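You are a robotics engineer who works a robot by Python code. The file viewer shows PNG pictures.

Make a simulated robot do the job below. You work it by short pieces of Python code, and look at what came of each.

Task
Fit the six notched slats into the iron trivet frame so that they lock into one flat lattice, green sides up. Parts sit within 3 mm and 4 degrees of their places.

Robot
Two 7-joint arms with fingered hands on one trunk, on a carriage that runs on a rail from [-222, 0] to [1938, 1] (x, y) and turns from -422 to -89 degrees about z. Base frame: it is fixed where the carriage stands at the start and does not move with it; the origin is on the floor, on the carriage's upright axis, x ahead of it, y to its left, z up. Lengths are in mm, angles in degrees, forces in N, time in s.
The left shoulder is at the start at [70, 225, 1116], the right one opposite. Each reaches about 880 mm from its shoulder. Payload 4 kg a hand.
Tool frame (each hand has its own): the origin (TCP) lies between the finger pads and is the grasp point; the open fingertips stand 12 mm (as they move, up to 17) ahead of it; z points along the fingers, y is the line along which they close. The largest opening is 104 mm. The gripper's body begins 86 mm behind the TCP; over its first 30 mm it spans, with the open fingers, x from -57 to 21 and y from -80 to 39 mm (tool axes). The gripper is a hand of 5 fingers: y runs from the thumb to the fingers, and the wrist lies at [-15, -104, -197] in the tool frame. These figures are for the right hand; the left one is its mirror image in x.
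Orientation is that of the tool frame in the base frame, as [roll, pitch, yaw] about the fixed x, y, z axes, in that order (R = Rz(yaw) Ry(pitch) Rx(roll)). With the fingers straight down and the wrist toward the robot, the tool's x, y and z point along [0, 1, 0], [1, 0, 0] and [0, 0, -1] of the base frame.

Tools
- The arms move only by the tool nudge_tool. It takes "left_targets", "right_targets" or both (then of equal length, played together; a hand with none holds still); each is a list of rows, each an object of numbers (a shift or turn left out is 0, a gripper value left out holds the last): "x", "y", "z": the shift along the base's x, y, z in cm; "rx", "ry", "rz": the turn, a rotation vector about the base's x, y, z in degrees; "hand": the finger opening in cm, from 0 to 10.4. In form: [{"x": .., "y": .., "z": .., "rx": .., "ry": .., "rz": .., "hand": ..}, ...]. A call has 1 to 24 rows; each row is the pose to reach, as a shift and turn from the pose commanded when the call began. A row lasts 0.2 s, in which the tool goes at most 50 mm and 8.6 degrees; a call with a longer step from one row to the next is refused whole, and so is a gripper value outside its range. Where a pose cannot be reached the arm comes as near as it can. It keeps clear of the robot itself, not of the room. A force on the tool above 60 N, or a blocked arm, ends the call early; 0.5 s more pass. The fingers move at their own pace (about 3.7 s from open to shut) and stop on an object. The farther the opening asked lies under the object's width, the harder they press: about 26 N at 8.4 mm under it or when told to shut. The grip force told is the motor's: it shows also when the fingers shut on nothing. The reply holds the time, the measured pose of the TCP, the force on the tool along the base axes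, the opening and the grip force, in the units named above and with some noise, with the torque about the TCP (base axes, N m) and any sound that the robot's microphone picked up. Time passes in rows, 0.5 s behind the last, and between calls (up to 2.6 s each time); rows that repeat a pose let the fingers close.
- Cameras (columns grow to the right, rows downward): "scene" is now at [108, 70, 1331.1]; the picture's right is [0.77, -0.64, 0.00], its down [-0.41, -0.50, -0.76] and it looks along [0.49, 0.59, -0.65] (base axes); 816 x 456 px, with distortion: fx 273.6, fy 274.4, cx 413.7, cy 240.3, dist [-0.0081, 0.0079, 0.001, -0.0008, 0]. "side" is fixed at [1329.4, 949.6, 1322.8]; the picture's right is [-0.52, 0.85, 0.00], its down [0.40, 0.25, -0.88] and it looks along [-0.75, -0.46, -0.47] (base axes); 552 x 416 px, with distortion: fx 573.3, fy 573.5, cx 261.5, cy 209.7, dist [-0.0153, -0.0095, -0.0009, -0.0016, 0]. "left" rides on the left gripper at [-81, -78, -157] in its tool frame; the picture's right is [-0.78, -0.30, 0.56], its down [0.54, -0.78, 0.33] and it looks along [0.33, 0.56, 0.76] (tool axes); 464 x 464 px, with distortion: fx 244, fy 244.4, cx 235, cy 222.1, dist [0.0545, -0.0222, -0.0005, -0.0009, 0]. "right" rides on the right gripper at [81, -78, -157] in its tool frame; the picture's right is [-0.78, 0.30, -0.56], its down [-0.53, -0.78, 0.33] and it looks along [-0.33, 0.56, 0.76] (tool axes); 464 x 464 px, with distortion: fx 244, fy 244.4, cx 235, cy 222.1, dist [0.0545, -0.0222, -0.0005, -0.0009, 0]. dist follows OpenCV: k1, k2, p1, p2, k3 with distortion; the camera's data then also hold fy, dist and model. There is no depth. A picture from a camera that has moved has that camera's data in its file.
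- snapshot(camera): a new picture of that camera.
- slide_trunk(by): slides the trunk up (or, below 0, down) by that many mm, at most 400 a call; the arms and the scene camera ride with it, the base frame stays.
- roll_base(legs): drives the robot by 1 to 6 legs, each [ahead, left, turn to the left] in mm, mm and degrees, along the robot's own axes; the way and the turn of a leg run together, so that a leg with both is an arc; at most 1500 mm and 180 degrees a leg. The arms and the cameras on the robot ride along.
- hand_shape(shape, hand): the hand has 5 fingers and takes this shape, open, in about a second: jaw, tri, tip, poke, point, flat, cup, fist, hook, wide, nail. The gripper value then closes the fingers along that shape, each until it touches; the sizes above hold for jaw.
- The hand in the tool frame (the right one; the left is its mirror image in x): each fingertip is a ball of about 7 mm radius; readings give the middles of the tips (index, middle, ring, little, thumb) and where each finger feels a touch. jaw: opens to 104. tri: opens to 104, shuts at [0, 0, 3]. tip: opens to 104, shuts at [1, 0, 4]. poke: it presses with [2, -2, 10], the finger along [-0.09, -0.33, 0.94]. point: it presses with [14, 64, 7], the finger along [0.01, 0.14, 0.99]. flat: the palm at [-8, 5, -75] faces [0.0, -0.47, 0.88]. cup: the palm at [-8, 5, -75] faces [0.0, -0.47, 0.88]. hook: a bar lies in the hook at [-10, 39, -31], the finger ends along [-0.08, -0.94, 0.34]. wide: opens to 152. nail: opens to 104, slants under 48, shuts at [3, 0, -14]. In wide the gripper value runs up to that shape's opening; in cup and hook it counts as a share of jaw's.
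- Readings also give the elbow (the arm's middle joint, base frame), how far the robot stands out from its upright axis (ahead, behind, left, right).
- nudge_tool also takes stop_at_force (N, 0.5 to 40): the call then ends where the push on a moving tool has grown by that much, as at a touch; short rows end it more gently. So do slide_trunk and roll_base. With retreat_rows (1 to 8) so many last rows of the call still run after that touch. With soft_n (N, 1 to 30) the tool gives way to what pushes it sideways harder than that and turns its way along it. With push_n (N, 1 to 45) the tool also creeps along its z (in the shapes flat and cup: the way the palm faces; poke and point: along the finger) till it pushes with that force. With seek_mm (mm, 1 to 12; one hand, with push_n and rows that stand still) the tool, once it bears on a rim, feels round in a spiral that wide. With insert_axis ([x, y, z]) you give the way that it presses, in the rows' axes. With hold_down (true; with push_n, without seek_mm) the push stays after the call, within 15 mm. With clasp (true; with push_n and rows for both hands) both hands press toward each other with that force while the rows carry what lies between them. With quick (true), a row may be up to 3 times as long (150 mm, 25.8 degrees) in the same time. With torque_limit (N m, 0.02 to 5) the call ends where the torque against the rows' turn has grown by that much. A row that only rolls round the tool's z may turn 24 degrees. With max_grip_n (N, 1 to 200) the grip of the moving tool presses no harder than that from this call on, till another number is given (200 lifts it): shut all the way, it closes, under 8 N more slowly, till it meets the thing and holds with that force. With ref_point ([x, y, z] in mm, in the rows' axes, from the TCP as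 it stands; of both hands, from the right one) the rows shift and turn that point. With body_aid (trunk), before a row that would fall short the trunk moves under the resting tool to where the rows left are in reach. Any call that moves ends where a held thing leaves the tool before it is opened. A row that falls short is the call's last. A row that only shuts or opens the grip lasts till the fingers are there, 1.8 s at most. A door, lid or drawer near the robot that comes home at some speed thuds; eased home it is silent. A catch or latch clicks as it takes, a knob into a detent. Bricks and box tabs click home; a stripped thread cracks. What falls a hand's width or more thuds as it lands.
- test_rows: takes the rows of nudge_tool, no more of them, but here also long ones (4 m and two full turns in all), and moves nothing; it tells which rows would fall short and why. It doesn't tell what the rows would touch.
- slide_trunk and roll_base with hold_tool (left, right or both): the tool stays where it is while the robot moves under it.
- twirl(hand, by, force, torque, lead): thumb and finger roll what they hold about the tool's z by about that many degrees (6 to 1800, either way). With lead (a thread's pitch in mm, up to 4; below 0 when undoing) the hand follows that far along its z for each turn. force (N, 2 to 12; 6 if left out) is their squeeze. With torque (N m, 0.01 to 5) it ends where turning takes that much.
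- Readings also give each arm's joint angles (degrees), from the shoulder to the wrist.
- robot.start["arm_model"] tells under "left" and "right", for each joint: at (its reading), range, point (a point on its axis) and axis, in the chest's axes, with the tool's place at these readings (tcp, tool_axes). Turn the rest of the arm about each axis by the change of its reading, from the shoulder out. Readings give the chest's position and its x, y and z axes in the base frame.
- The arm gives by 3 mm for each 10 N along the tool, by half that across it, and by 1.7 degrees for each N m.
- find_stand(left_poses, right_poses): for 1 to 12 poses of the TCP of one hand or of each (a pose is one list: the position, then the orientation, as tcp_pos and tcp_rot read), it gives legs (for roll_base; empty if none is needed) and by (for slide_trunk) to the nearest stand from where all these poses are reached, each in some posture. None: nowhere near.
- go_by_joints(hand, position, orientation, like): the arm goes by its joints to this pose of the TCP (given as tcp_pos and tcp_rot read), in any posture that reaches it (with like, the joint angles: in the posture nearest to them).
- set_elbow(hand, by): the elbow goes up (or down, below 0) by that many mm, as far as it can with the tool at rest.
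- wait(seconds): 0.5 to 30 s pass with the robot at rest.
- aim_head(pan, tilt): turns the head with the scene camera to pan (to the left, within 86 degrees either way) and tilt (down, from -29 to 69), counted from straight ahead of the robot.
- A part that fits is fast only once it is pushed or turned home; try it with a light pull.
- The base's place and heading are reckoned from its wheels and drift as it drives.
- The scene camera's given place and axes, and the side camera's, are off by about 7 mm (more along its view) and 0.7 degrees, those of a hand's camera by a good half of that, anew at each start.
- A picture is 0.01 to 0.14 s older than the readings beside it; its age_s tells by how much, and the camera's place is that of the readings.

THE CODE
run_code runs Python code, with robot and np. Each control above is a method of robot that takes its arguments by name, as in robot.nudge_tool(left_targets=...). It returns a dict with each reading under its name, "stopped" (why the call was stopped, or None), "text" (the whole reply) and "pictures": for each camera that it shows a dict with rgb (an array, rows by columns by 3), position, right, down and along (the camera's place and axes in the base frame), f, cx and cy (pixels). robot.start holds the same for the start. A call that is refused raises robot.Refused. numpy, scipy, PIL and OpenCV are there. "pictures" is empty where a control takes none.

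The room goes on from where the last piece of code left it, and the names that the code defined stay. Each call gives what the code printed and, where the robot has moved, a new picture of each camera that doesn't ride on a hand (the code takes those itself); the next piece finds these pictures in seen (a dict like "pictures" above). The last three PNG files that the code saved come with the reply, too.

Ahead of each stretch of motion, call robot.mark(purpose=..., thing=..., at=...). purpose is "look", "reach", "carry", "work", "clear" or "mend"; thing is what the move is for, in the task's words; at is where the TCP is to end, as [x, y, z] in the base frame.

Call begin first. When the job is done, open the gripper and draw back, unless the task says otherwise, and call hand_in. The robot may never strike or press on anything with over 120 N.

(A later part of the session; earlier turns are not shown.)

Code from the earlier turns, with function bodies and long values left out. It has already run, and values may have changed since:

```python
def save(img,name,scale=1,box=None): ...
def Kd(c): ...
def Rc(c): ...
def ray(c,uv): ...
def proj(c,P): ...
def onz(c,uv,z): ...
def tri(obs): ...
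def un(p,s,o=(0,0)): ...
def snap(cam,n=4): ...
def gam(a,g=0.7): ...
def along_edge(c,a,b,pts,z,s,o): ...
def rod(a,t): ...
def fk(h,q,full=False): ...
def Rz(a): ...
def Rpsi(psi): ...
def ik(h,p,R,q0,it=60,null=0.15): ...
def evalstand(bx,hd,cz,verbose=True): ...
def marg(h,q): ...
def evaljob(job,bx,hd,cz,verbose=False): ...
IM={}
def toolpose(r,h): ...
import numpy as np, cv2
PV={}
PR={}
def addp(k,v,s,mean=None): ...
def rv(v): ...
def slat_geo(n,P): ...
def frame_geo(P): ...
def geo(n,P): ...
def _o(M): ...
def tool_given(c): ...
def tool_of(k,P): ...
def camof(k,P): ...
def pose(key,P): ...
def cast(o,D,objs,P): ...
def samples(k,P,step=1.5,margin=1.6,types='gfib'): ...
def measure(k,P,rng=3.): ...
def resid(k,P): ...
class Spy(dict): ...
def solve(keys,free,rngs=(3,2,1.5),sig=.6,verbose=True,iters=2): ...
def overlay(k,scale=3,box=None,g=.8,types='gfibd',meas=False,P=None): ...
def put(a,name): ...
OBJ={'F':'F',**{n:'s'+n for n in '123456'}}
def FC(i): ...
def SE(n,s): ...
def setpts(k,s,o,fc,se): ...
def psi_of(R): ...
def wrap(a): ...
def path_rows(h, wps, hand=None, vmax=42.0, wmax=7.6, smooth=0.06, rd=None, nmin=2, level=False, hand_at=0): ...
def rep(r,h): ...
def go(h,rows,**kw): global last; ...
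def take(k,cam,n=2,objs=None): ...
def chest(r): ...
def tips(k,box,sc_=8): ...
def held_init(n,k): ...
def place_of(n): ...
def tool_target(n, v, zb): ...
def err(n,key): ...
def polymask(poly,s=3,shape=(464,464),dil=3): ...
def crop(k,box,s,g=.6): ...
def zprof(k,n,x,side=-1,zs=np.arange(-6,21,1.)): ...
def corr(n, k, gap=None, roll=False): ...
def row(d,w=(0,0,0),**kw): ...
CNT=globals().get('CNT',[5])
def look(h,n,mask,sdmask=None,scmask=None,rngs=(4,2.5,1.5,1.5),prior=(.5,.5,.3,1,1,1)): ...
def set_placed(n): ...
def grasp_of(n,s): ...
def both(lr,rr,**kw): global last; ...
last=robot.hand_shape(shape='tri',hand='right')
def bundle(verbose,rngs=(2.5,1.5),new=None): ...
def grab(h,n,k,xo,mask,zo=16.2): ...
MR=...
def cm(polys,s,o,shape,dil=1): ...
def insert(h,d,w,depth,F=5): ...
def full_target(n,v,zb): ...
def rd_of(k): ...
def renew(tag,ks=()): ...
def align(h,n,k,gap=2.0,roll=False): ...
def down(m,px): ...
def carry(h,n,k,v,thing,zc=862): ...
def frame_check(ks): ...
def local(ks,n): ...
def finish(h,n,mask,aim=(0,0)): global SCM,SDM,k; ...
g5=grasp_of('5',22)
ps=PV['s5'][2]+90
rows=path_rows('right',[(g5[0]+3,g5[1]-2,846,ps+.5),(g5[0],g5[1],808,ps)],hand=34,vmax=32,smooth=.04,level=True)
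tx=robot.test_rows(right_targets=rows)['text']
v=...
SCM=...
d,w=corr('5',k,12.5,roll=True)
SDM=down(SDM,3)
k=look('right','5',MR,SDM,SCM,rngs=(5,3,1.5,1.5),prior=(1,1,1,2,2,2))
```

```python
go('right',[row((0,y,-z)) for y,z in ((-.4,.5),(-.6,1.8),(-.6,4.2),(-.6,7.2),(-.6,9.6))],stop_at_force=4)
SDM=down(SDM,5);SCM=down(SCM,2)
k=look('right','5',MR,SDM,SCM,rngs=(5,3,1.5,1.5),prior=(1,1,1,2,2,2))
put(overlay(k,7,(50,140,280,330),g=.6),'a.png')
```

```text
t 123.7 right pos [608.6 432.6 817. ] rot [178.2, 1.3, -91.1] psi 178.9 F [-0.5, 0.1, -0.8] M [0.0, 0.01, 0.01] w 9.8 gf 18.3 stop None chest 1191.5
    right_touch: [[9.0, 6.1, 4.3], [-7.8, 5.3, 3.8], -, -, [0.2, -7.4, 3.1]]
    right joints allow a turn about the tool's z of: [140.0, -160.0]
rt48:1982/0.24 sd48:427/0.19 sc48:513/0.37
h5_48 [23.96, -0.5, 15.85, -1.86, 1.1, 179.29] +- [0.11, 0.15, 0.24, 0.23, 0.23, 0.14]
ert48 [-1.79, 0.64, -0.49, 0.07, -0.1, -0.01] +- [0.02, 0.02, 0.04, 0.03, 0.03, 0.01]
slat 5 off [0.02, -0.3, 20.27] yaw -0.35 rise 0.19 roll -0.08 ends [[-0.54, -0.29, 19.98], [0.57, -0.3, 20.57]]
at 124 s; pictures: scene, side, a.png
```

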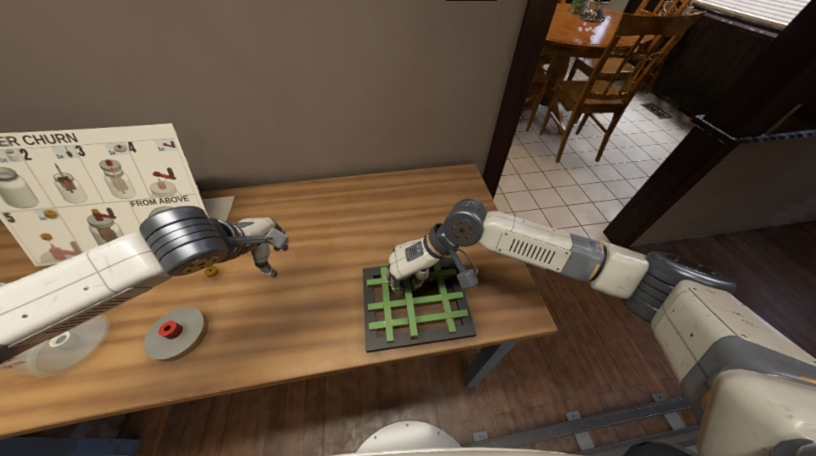

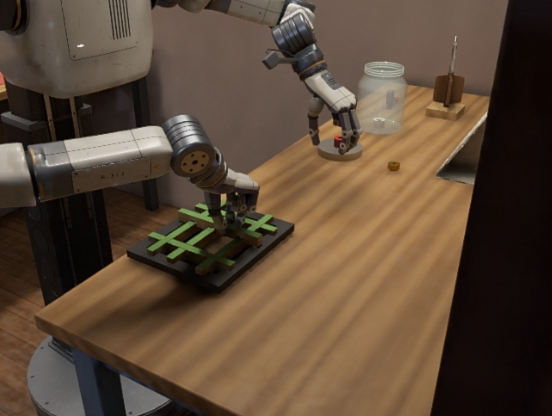

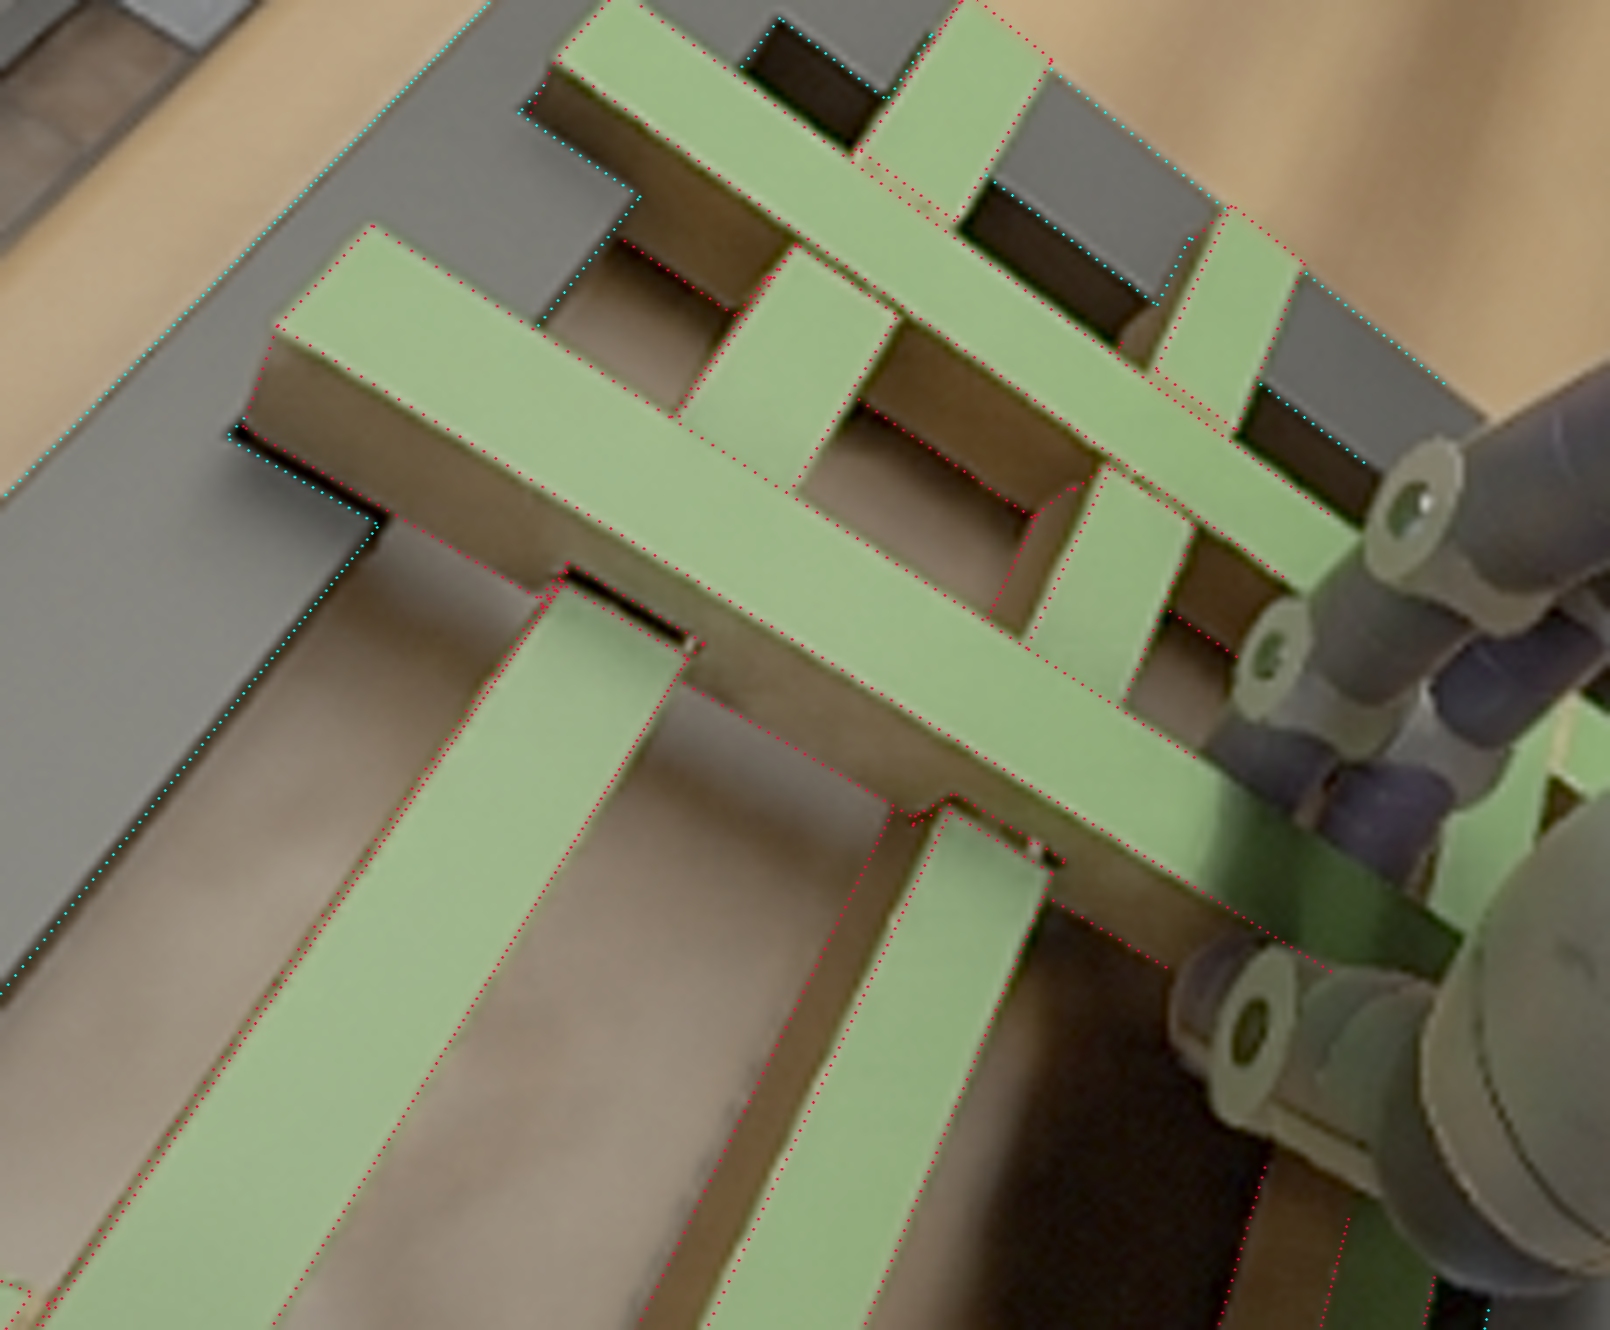

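```python
renew('f',['rt48','sc48','sd48'])
local(['rt48','sc48','sd48'],'5')
d,w=corr('5',k,1.2);w[0]=0;w[1]=0;w[2]*=1.2;d[0]-=.1;d[1]-=.1
go('right',[row(d*.7,w*.7),row(d,w)])
k=look('right','5',MR,SDM,SCM,rngs=(3,1.5,1.5),prior=(1,1,1,2,2,2))
```

```text
rt48:1982/0.15 sc48:514/0.36 sd48:430/0.23
h5_48 [23.95, -0.54, 15.76, -1.85, 1.15, 179.32] +- [0.11, 0.15, 0.25, 0.23, 0.23, 0.14]
slat 1 off [0.17, -0.35, 8.58] yaw 0.07 rise 0.04 roll 0.14 ends [[0.17, -0.48, 8.51], [0.17, -0.21, 8.65]]
slat 2 off [-0.27, -0.49, 8.61] yaw 0.06 rise 0.02 roll -0.26 ends [[-0.27, -0.61, 8.58], [-0.27, -0.37, 8.65]]
slat 3 off [-0.03, -0.16, 8.72] yaw -0.00 rise -0.01 roll -0.03 ends [[-0.03, -0.16, 8.74], [-0.03, -0.17, 8.7]]
slat 4 off [0.03, -0.11, 8.86] yaw -0.08 rise 0.00 roll -0.29 ends [[-0.1, -0.11, 8.86], [0.15, -0.11, 8.86]]
slat 5 off [0.01, -0.31, 20.28] yaw -0.32 rise 0.20 roll -0.02 ends [[-0.49, -0.31, 19.96], [0.51, -0.31, 20.6]]
slat 6 off [-0.27, -0.17, 9.09] yaw -0.11 rise 0.13 roll -0.02 ends [[-0.45, -0.17, 8.89], [-0.09, -0.17, 9.3]]
corr [-0.13, 0.37, -0.47] [-0.2, 0.01, 0.32]
t 124.2 right pos [608.6 432.6 816.9] rot [178.2, 1.3, -91.1] psi 178.9 F [-0.1, 0.1, -0.7] M [-0.01, -0.04, -0.04] w 9.8 gf 17.9 stop None chest 1191.5
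    right_touch: [[8.8, 6.2, 4.3], [-8.6, 6.4, 4.1], -, -, [-0.2, -8.3, 3.1]]
    right joints allow a turn about the tool's z of: [140.0, -160.0]
rt49:2007/0.15 sd49:432/0.23 sc49:515/0.36
h5_49 [23.95, -0.47, 15.84, -1.79, 1.18, 179.4] +- [0.11, 0.15, 0.23, 0.22, 0.22, 0.13]
ert49 [-1.74, 0.57, -0.54, 0.15, -0.05, -0.01] +- [0.02, 0.02, 0.04, 0.03, 0.03, 0.01]
slat 5 off [-0.08, -0.37, 20.2] yaw -0.24 rise 0.18 roll 0.05 ends [[-0.46, -0.37, 19.92], [0.3, -0.37, 20.48]]
at 124 s; pictures: scene, side
```

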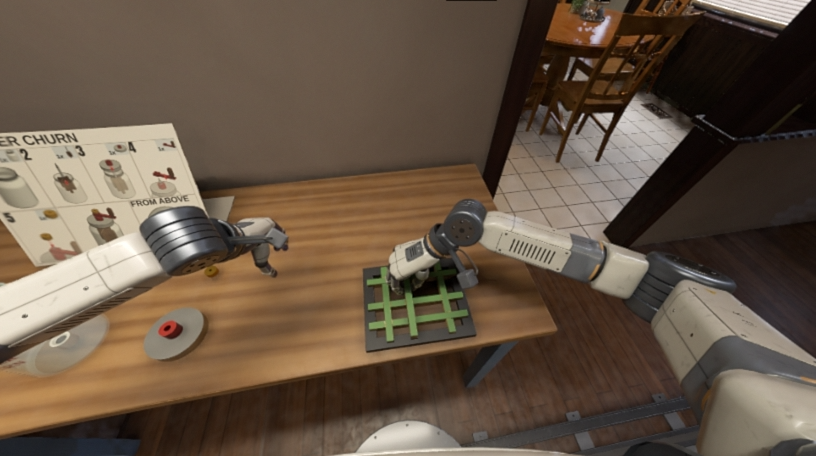

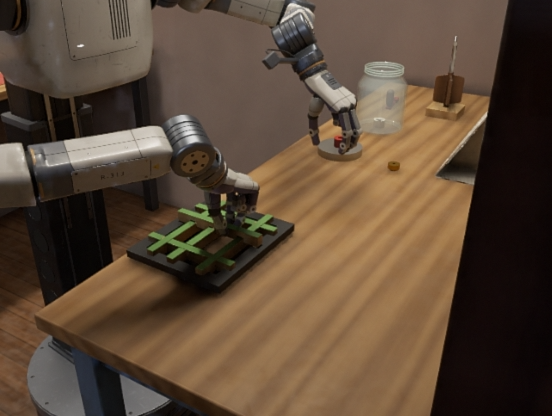

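```python
robot.mark(purpose="work",thing="short slat with three notches below",at=[608,433,805])
go('right',[row((0,0,-z),(0,0,.04)) for z in (.6,1.4,2.5,4)],stop_at_force=5)
SDM=down(SDM,2)
k=look('right','5',MR,SDM,SCM,rngs=(4,2,1.5),prior=(1,1,1,2,3,2))
e,yaw,pit,rol=err('5',OBJ['5'])
if e[2]+90*abs(np.radians(pit))<17.8 and not last['stopped']:
    D=e[2]-8.8+1.8
    go('right',[row((0,0,-z)) for z in (1.8,4,D-3,D-1.7,D-.7,D)],stop_at_force=10)
    SDM=down(SDM,4);SCM=down(SCM,2)
    k=look('right','5',MR,SDM,SCM,rngs=(4,2,1.5),prior=(1,1,1,2,3,2))
put(overlay(k,7,(50,130,280,320),g=.6),'a.png')
```

```text
t 125.3 right pos [607.5 432.9 812.4] rot [178.2, 1.2, -90.7] psi 179.3 F [0.1, 0.6, 0.4] M [-0.05, 0.0, 0.0] w 9.7 gf 18.6 stop None chest 1191.5
    right_touch: [[9.2, 5.7, 3.6], [-7.3, 6.5, 2.8], -, -, [1.2, -8.0, 3.9]]
    right joints allow a turn about the tool's z of: [140.0, -160.0]
rt50:2014/0.21 sd50:436/0.24 sc50:513/0.36
h5_50 [24.52, -0.57, 15.15, -1.61, 2.46, 179.57] +- [0.11, 0.16, 0.24, 0.27, 0.23, 0.15]
ert50 [-1.23, 1.96, 0.28, 0.0, -0.08, 0.03] +- [0.02, 0.02, 0.03, 0.03, 0.03, 0.01]
slat 5 off [0.15, -0.52, 16.66] yaw 0.45 rise -1.20 roll 0.23 ends [[0.85, -0.5, 18.55], [-0.55, -0.54, 14.78]]
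slat 5 off [0.15, -0.52, 16.66] yaw 0.45 rise -1.20 roll 0.23 ends [[0.85, -0.5, 18.55], [-0.55, -0.54, 14.78]]
at 125 s; pictures: scene, side, a.png
```

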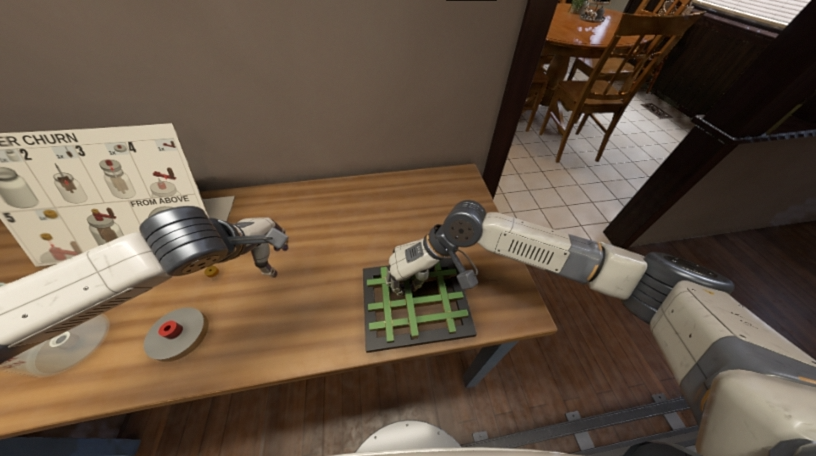

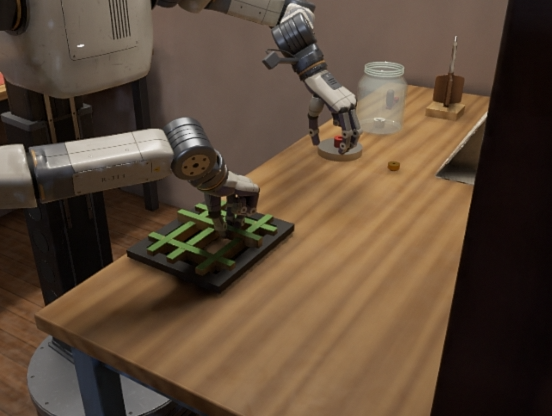

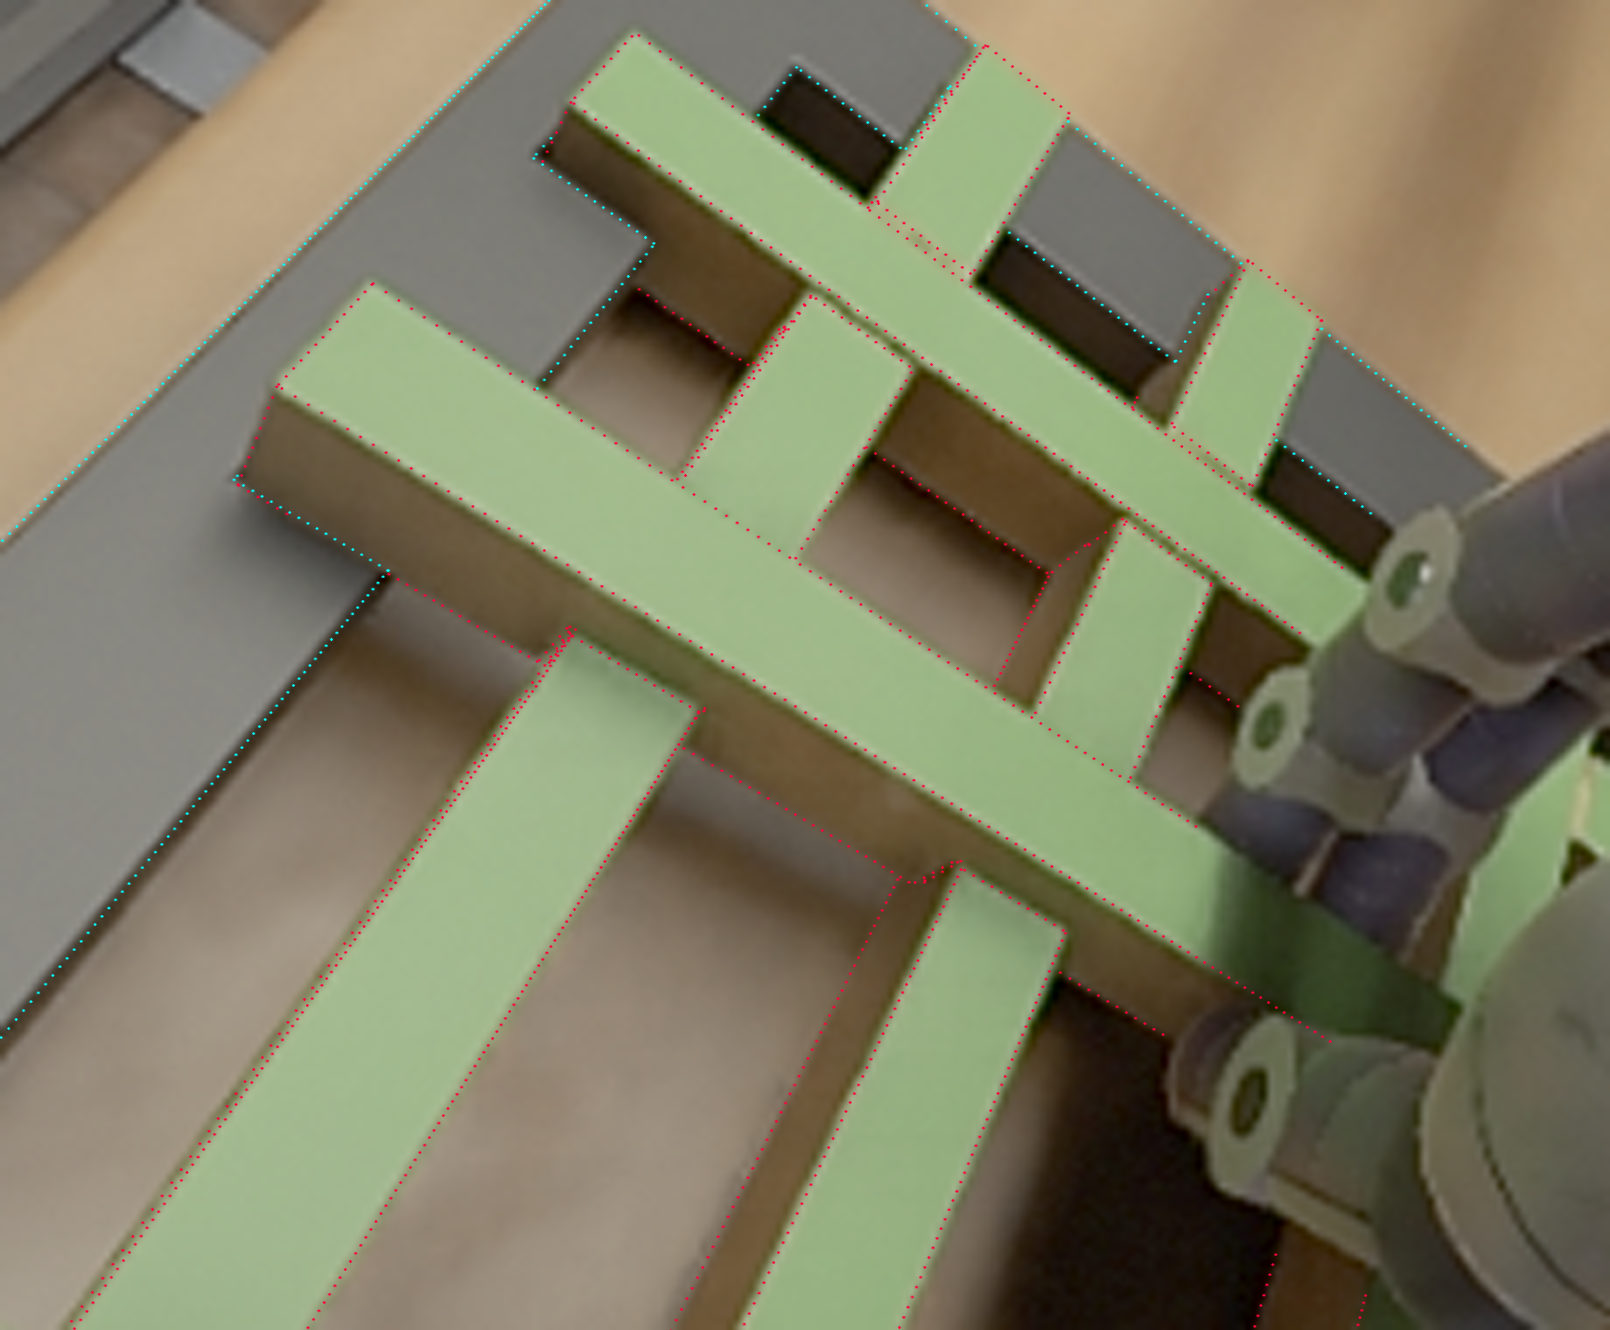

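```python
robot.mark(purpose="mend",thing="short slat with three notches below",at=[607,433,805])
rows=[row(d_,(b,0,a)) for d_,a,b in (((-.1,.3,0),-.3,0),((-.15,.5,-.2),-.55,.2),((-.2,.6,-.5),-.75,.45),((-.25,.6,-.9),-.9,.7),((-.25,.6,-1.5),-.95,.9),((-.2,.6,-2.3),-.9,1))]
go('right',rows,stop_at_force=6)
k=look('right','5',MR,SDM,SCM,rngs=(4,2,1.5),prior=(1,1,1,2,3,2))
e,yaw,pit,rol=err('5',OBJ['5'])
if e[2]+90*abs(np.radians(pit))<17.8 and not last['stopped']:
    D=e[2]-8.8+2
    robot.mark(purpose="work",thing="short slat with three notches below",at=[607,433,804])
    go('right',[row((0,0,-z)) for z in (1.6,D-3.6,D-2,D-.8,D)],stop_at_force=10)
    SDM=down(SDM,4);SCM=down(SCM,2)
    k=look('right','5',MR,SDM,SCM,rngs=(4,2,1.5),prior=(1,1,1,2,3,2))
put(overlay(k,7,(50,130,280,320),g=.6),'a.png')
```

```text
t 126.7 right pos [608.8 432.6 810.8] rot [178.3, 2.2, -91.4] psi 178.7 F [1.2, -0.3, 0.1] M [0.01, 0.0, 0.03] w 9.7 gf 17.3 stop None chest 1191.5
    right_touch: [[8.5, 6.1, 4.2], [-7.2, 5.6, 2.9], -, -, [1.2, -8.7, 2.9]]
    right joints allow a turn about the tool's z of: [140.0, -160.0]
rt51:2007/0.20 sd51:428/0.30 sc51:503/0.36
h5_51 [24.15, -0.73, 15.75, -0.96, 0.76, 180.05] +- [0.11, 0.15, 0.26, 0.23, 0.24, 0.14]
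ert51 [-1.73, 0.52, -0.12, 0.2, 0.11, 0.08] +- [0.02, 0.02, 0.04, 0.03, 0.03, 0.01]
slat 5 off [-0.49, 0.27, 13.4] yaw 0.01 rise 1.62 roll 0.80 ends [[-0.47, 0.31, 10.85], [-0.51, 0.23, 15.94]]
slat 5 off [-0.49, 0.27, 13.4] yaw 0.01 rise 1.62 roll 0.80 ends [[-0.47, 0.31, 10.85], [-0.51, 0.23, 15.94]]
t 128.0 right pos [608.1 433.7 805.3] rot [178.3, 2.2, -91.4] psi 178.7 F [0.8, -0.2, 1.4] M [-0.04, 0.01, 0.02] w 9.7 gf 17.8 stop None chest 1191.5
    right_touch: [[8.5, 6.0, 3.7], [-6.8, 6.4, 2.8], -, -, [1.4, -8.3, 3.1]]
    right joints allow a turn about the tool's z of: [140.0, -160.0]
rt52:2039/0.21 sd52:415/0.30 sc52:498/0.33
h5_52 [24.46, -0.69, 15.17, -1.19, 2.18, 180.01] +- [0.11, 0.15, 0.26, 0.24, 0.24, 0.15]
ert52 [-2.9, 1.02, -0.77, 0.26, 0.04, 0.01] +- [0.02, 0.01, 0.03, 0.03, 0.03, 0.01]
slat 5 off [-0.63, 0.18, 8.21] yaw -0.00 rise 0.18 roll 0.60 ends [[-0.64, 0.18, 7.94], [-0.63, 0.18, 8.49]]
at 128 s; pictures: scene, side, a.png
```

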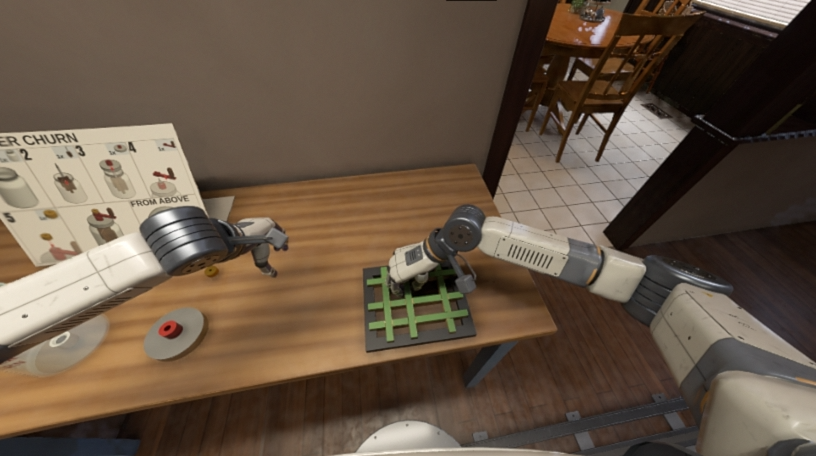

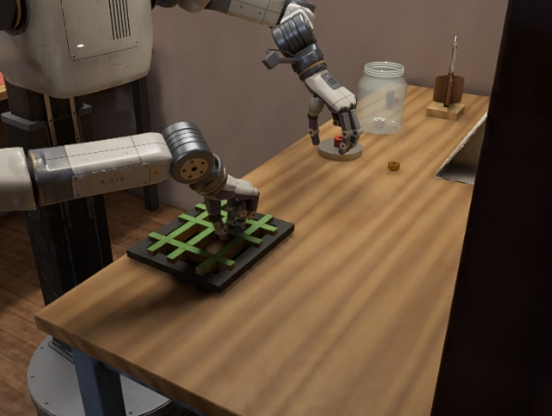

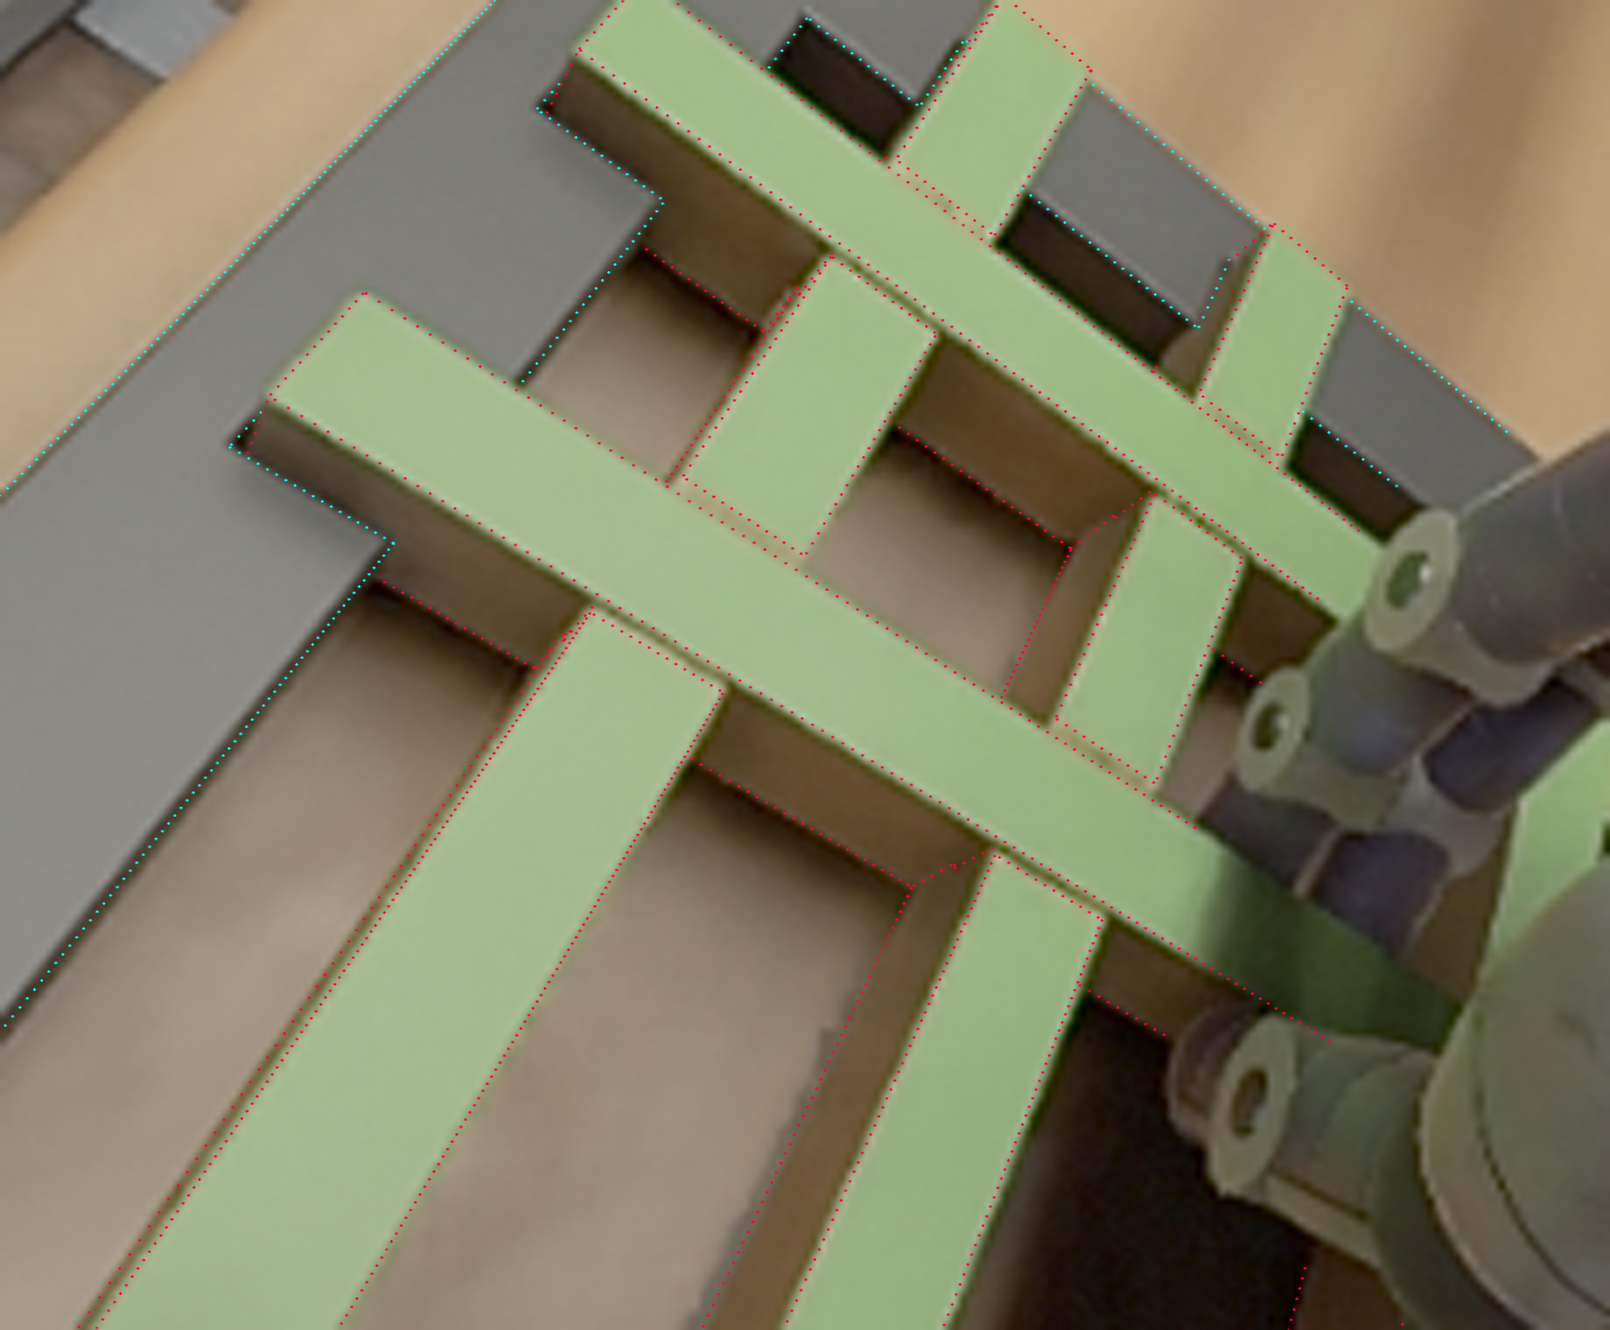

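```python
go('right',[row((0,0,-z)) for z in (1,2,2.8)],stop_at_force=12)
k=look('right','5',MR,SDM,SCM,rngs=(3,2,1.5),prior=(1,1,1,2,3,2))
```

```text
t 128.9 right pos [608.  433.6 804.8] rot [178.2, 2.1, -91.5] psi 178.6 F [0.9, -0.8, 7.3] M [-0.04, -0.03, 0.08] w 9.8 gf 17.9 stop None chest 1191.2
    right_touch: [[7.4, 5.8, 4.1], [-7.0, 6.3, 2.9], -, -, [1.3, -7.5, 3.6]]
    right joints allow a turn about the tool's z of: [140.0, -160.0]
rt53:2043/0.21 sd53:416/0.31 sc53:497/0.34
h5_53 [24.41, -0.7, 14.78, -1.22, 2.33, 180.03] +- [0.11, 0.15, 0.26, 0.24, 0.24, 0.15]
ert53 [-1.08, 0.65, -0.91, 0.13, 0.05, 0.02] +- [0.02, 0.01, 0.03, 0.03, 0.03, 0.01]
slat 5 off [-0.7, 0.19, 8.18] yaw 0.03 rise 0.12 roll 0.64 ends [[-0.66, 0.19, 7.99], [-0.75, 0.19, 8.38]]
at 129 s; pictures: scene, side
```

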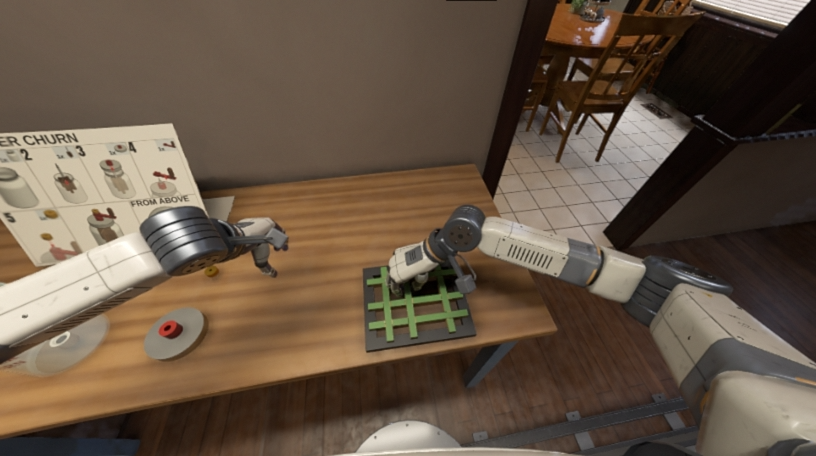

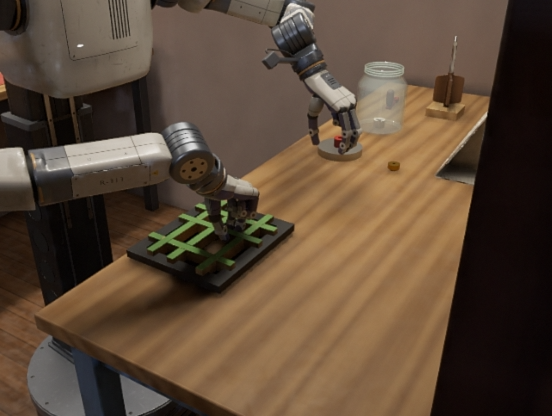

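```python
robot.mark(purpose="clear",thing="short slat with three notches below",at=[880,400,880])
p,R=toolpose(last,'right')
rows=path_rows('right',[(p[0],p[1],865,178.6),(880,400,880,178.6)],hand=50,smooth=.03,level=True,hand_at=2,vmax=38)
rows=[row((0,0,2.5),hand=2.3),row((0,0,2.5),hand=2.3),row((0,0,2.5)),row((0,0,2.5)),row((0,0,2.5)),row((0,0,3.5)),row((0,0,7))]+rows
tx=robot.test_rows(right_targets=rows)['text'];print(len(rows),tx.splitlines()[0])
go('right',rows)
set_placed('5');renew('g')
for n in '123456': PR[OBJ[n]][1][:]=[3,3,3,1,2,2]
take('sc60','scene',5);take('sd60','side',5)
frame_check(['sd60'])
local(['sc60','sd60'],None)
put(np.vstack([crop('sc60',(330,245,510,360),8,.8),crop('sd60',(120,185,300,300),8,.7)]),'a.png')
put(np.hstack([crop('sd0',(300,20,500,200),4,.8),crop('sd60',(300,20,500,200),4,.8)]),'b.png')
```

```text
18 every row is in reach
t 132.9 right pos [880.4 399.4 876.9] rot [179.7, 0.2, -91.5] psi 178.5 F [-0.6, -0.5, 0.0] M [0.01, 0.03, -0.01] w 49.4 gf 0.1 stop None chest 1189.8
    right joints allow a turn about the tool's z of: [200.0, -130.0]
sd60 [-0.08, 0.08, 0.1]
sc60:678/0.34 sd60:591/0.17
slat 1 off [0.35, 0.46, 8.63] yaw -0.04 rise 0.05 roll 0.22 ends [[0.35, 0.52, 8.53], [0.35, 0.39, 8.73]]
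slat 2 off [0.33, 0.08, 8.6] yaw -0.06 rise -0.00 roll -0.02 ends [[0.33, 0.19, 8.61], [0.33, -0.04, 8.59]]
slat 3 off [0.21, -0.03, 8.61] yaw -0.05 rise 0.01 roll 0.08 ends [[0.21, 0.07, 8.6], [0.21, -0.13, 8.62]]
slat 4 off [0.31, 0.29, 8.62] yaw -0.12 rise 0.13 roll -0.37 ends [[0.13, 0.29, 8.42], [0.5, 0.28, 8.81]]
slat 5 off [0.62, 0.71, 8.75] yaw -0.04 rise 0.06 roll -0.54 ends [[0.55, 0.71, 8.66], [0.68, 0.71, 8.85]]
slat 6 off [0.37, 0.17, 8.75] yaw -0.13 rise 0.07 roll -0.39 ends [[0.18, 0.17, 8.64], [0.57, 0.17, 8.85]]
at 133 s; pictures: scene, side, a.png, b.png
```

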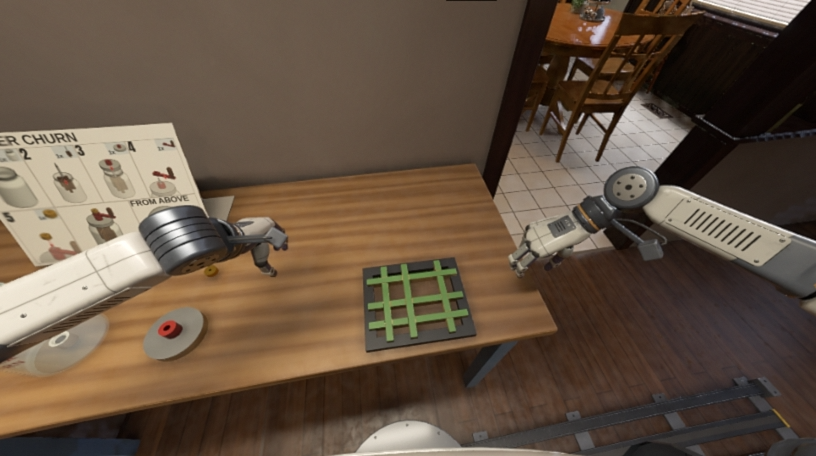

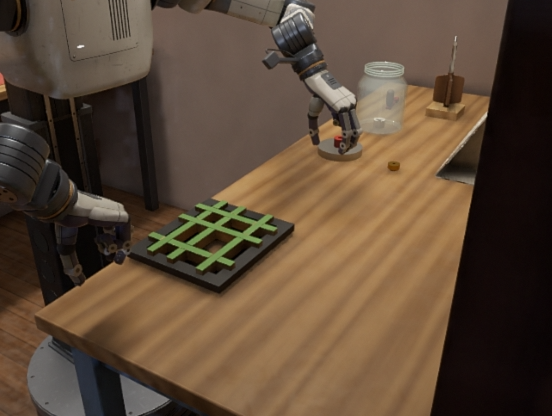

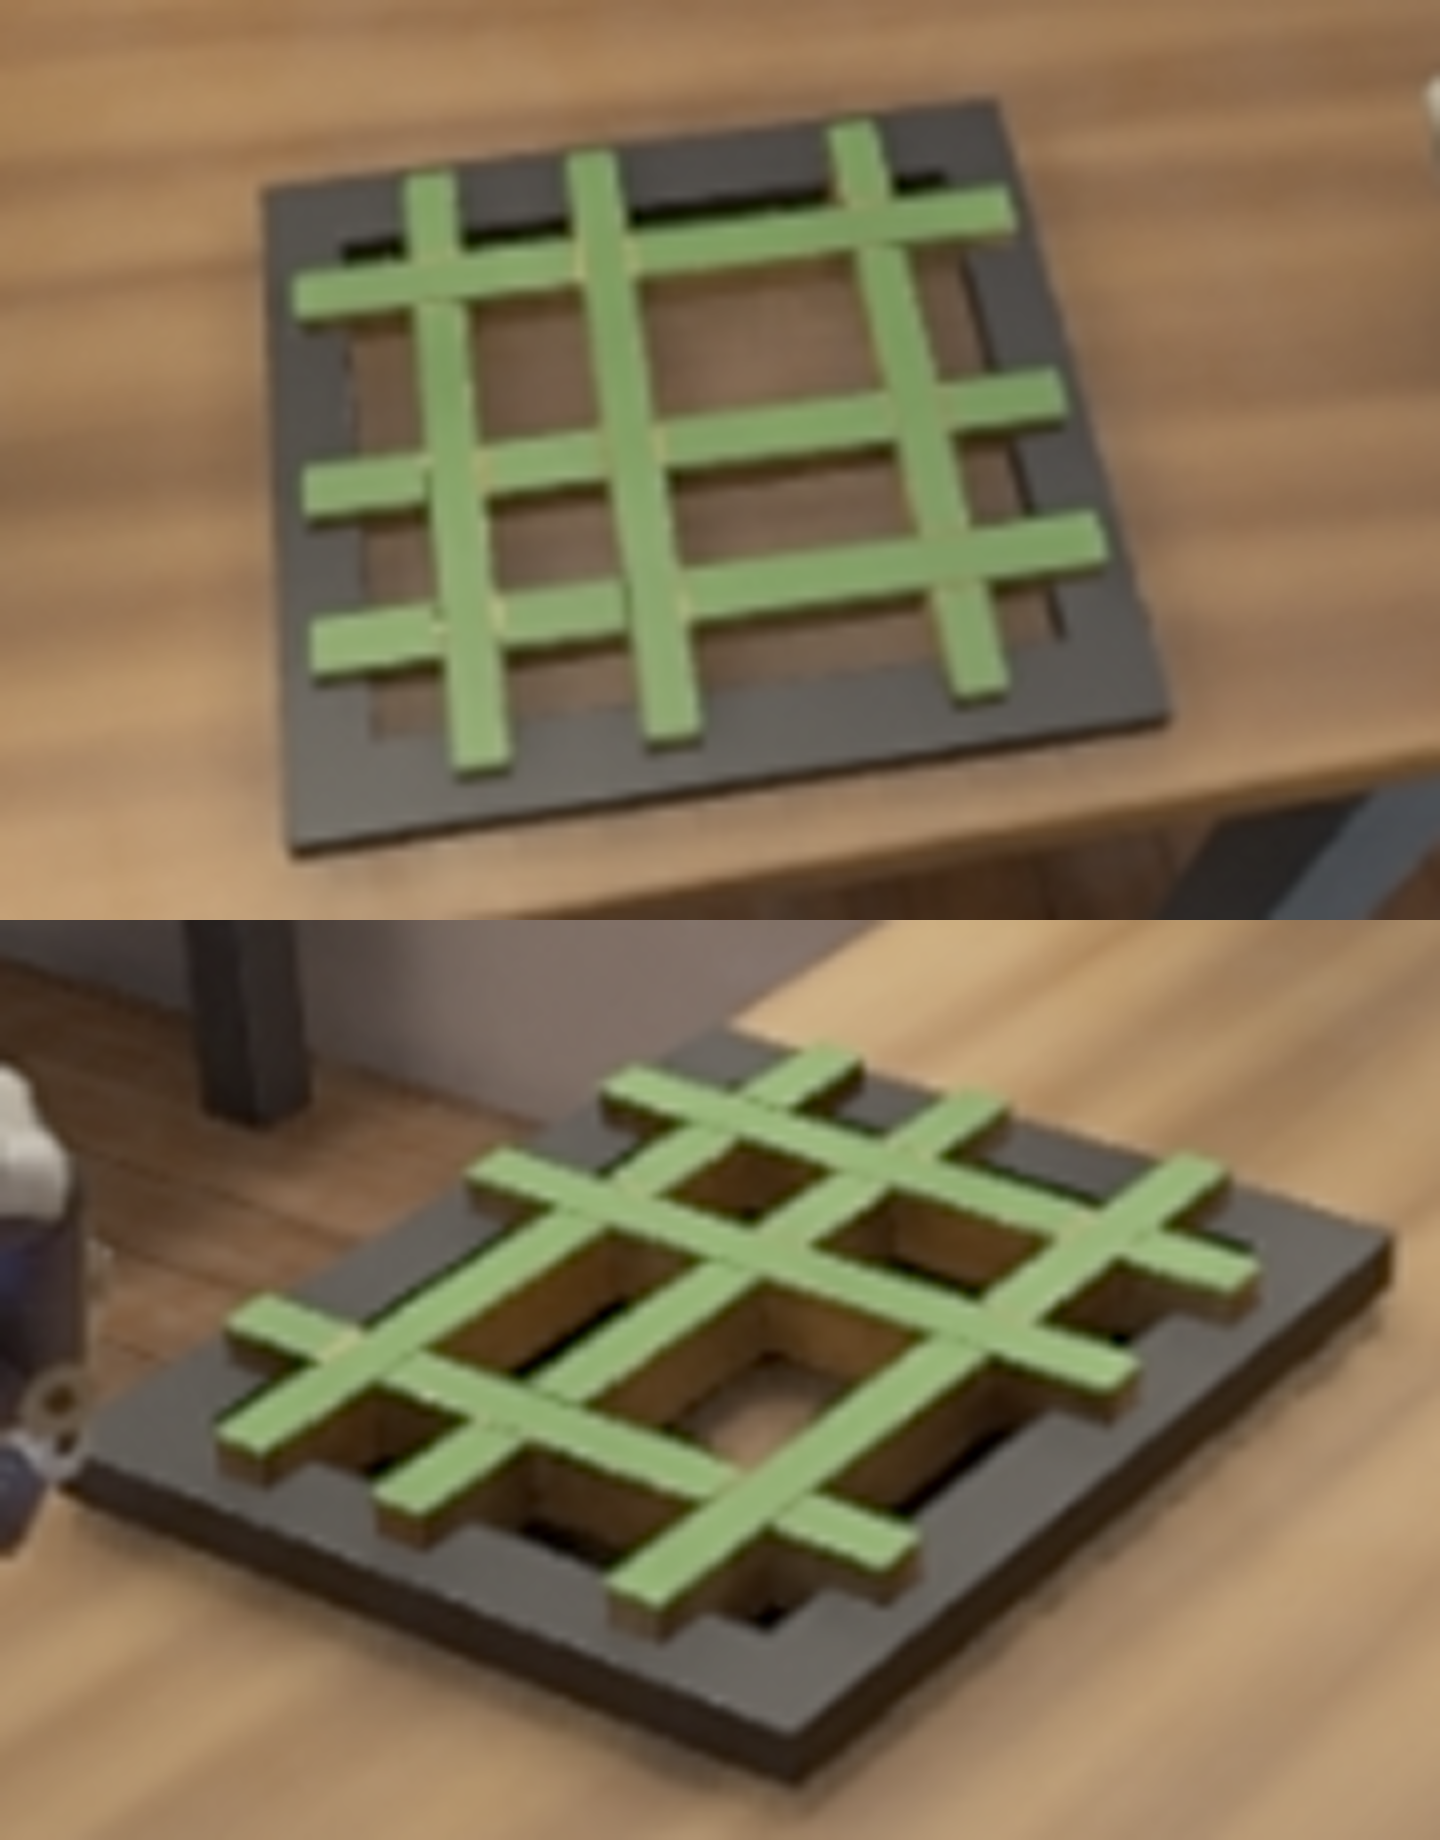

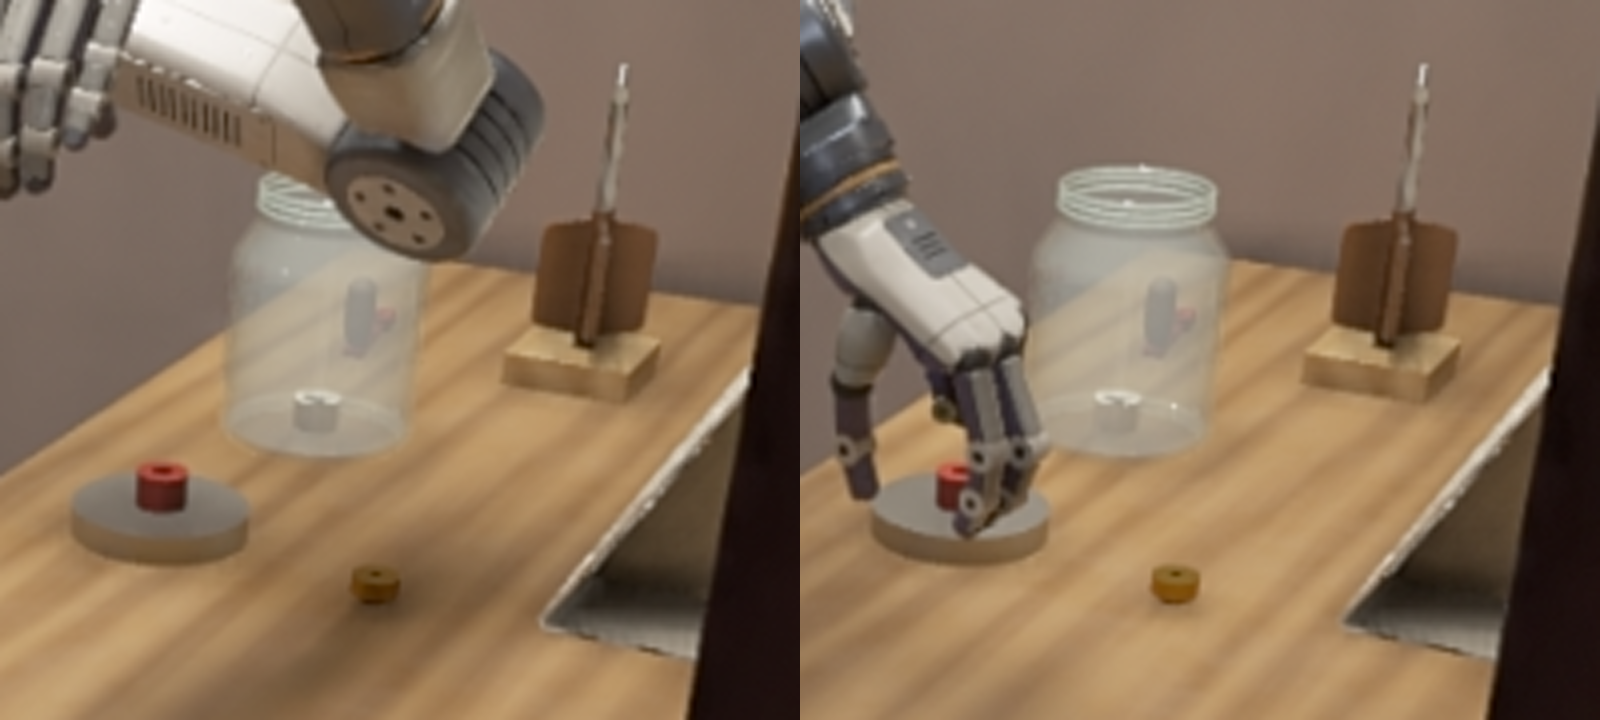

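Request:
hand_in()

```text
Handed in.
```

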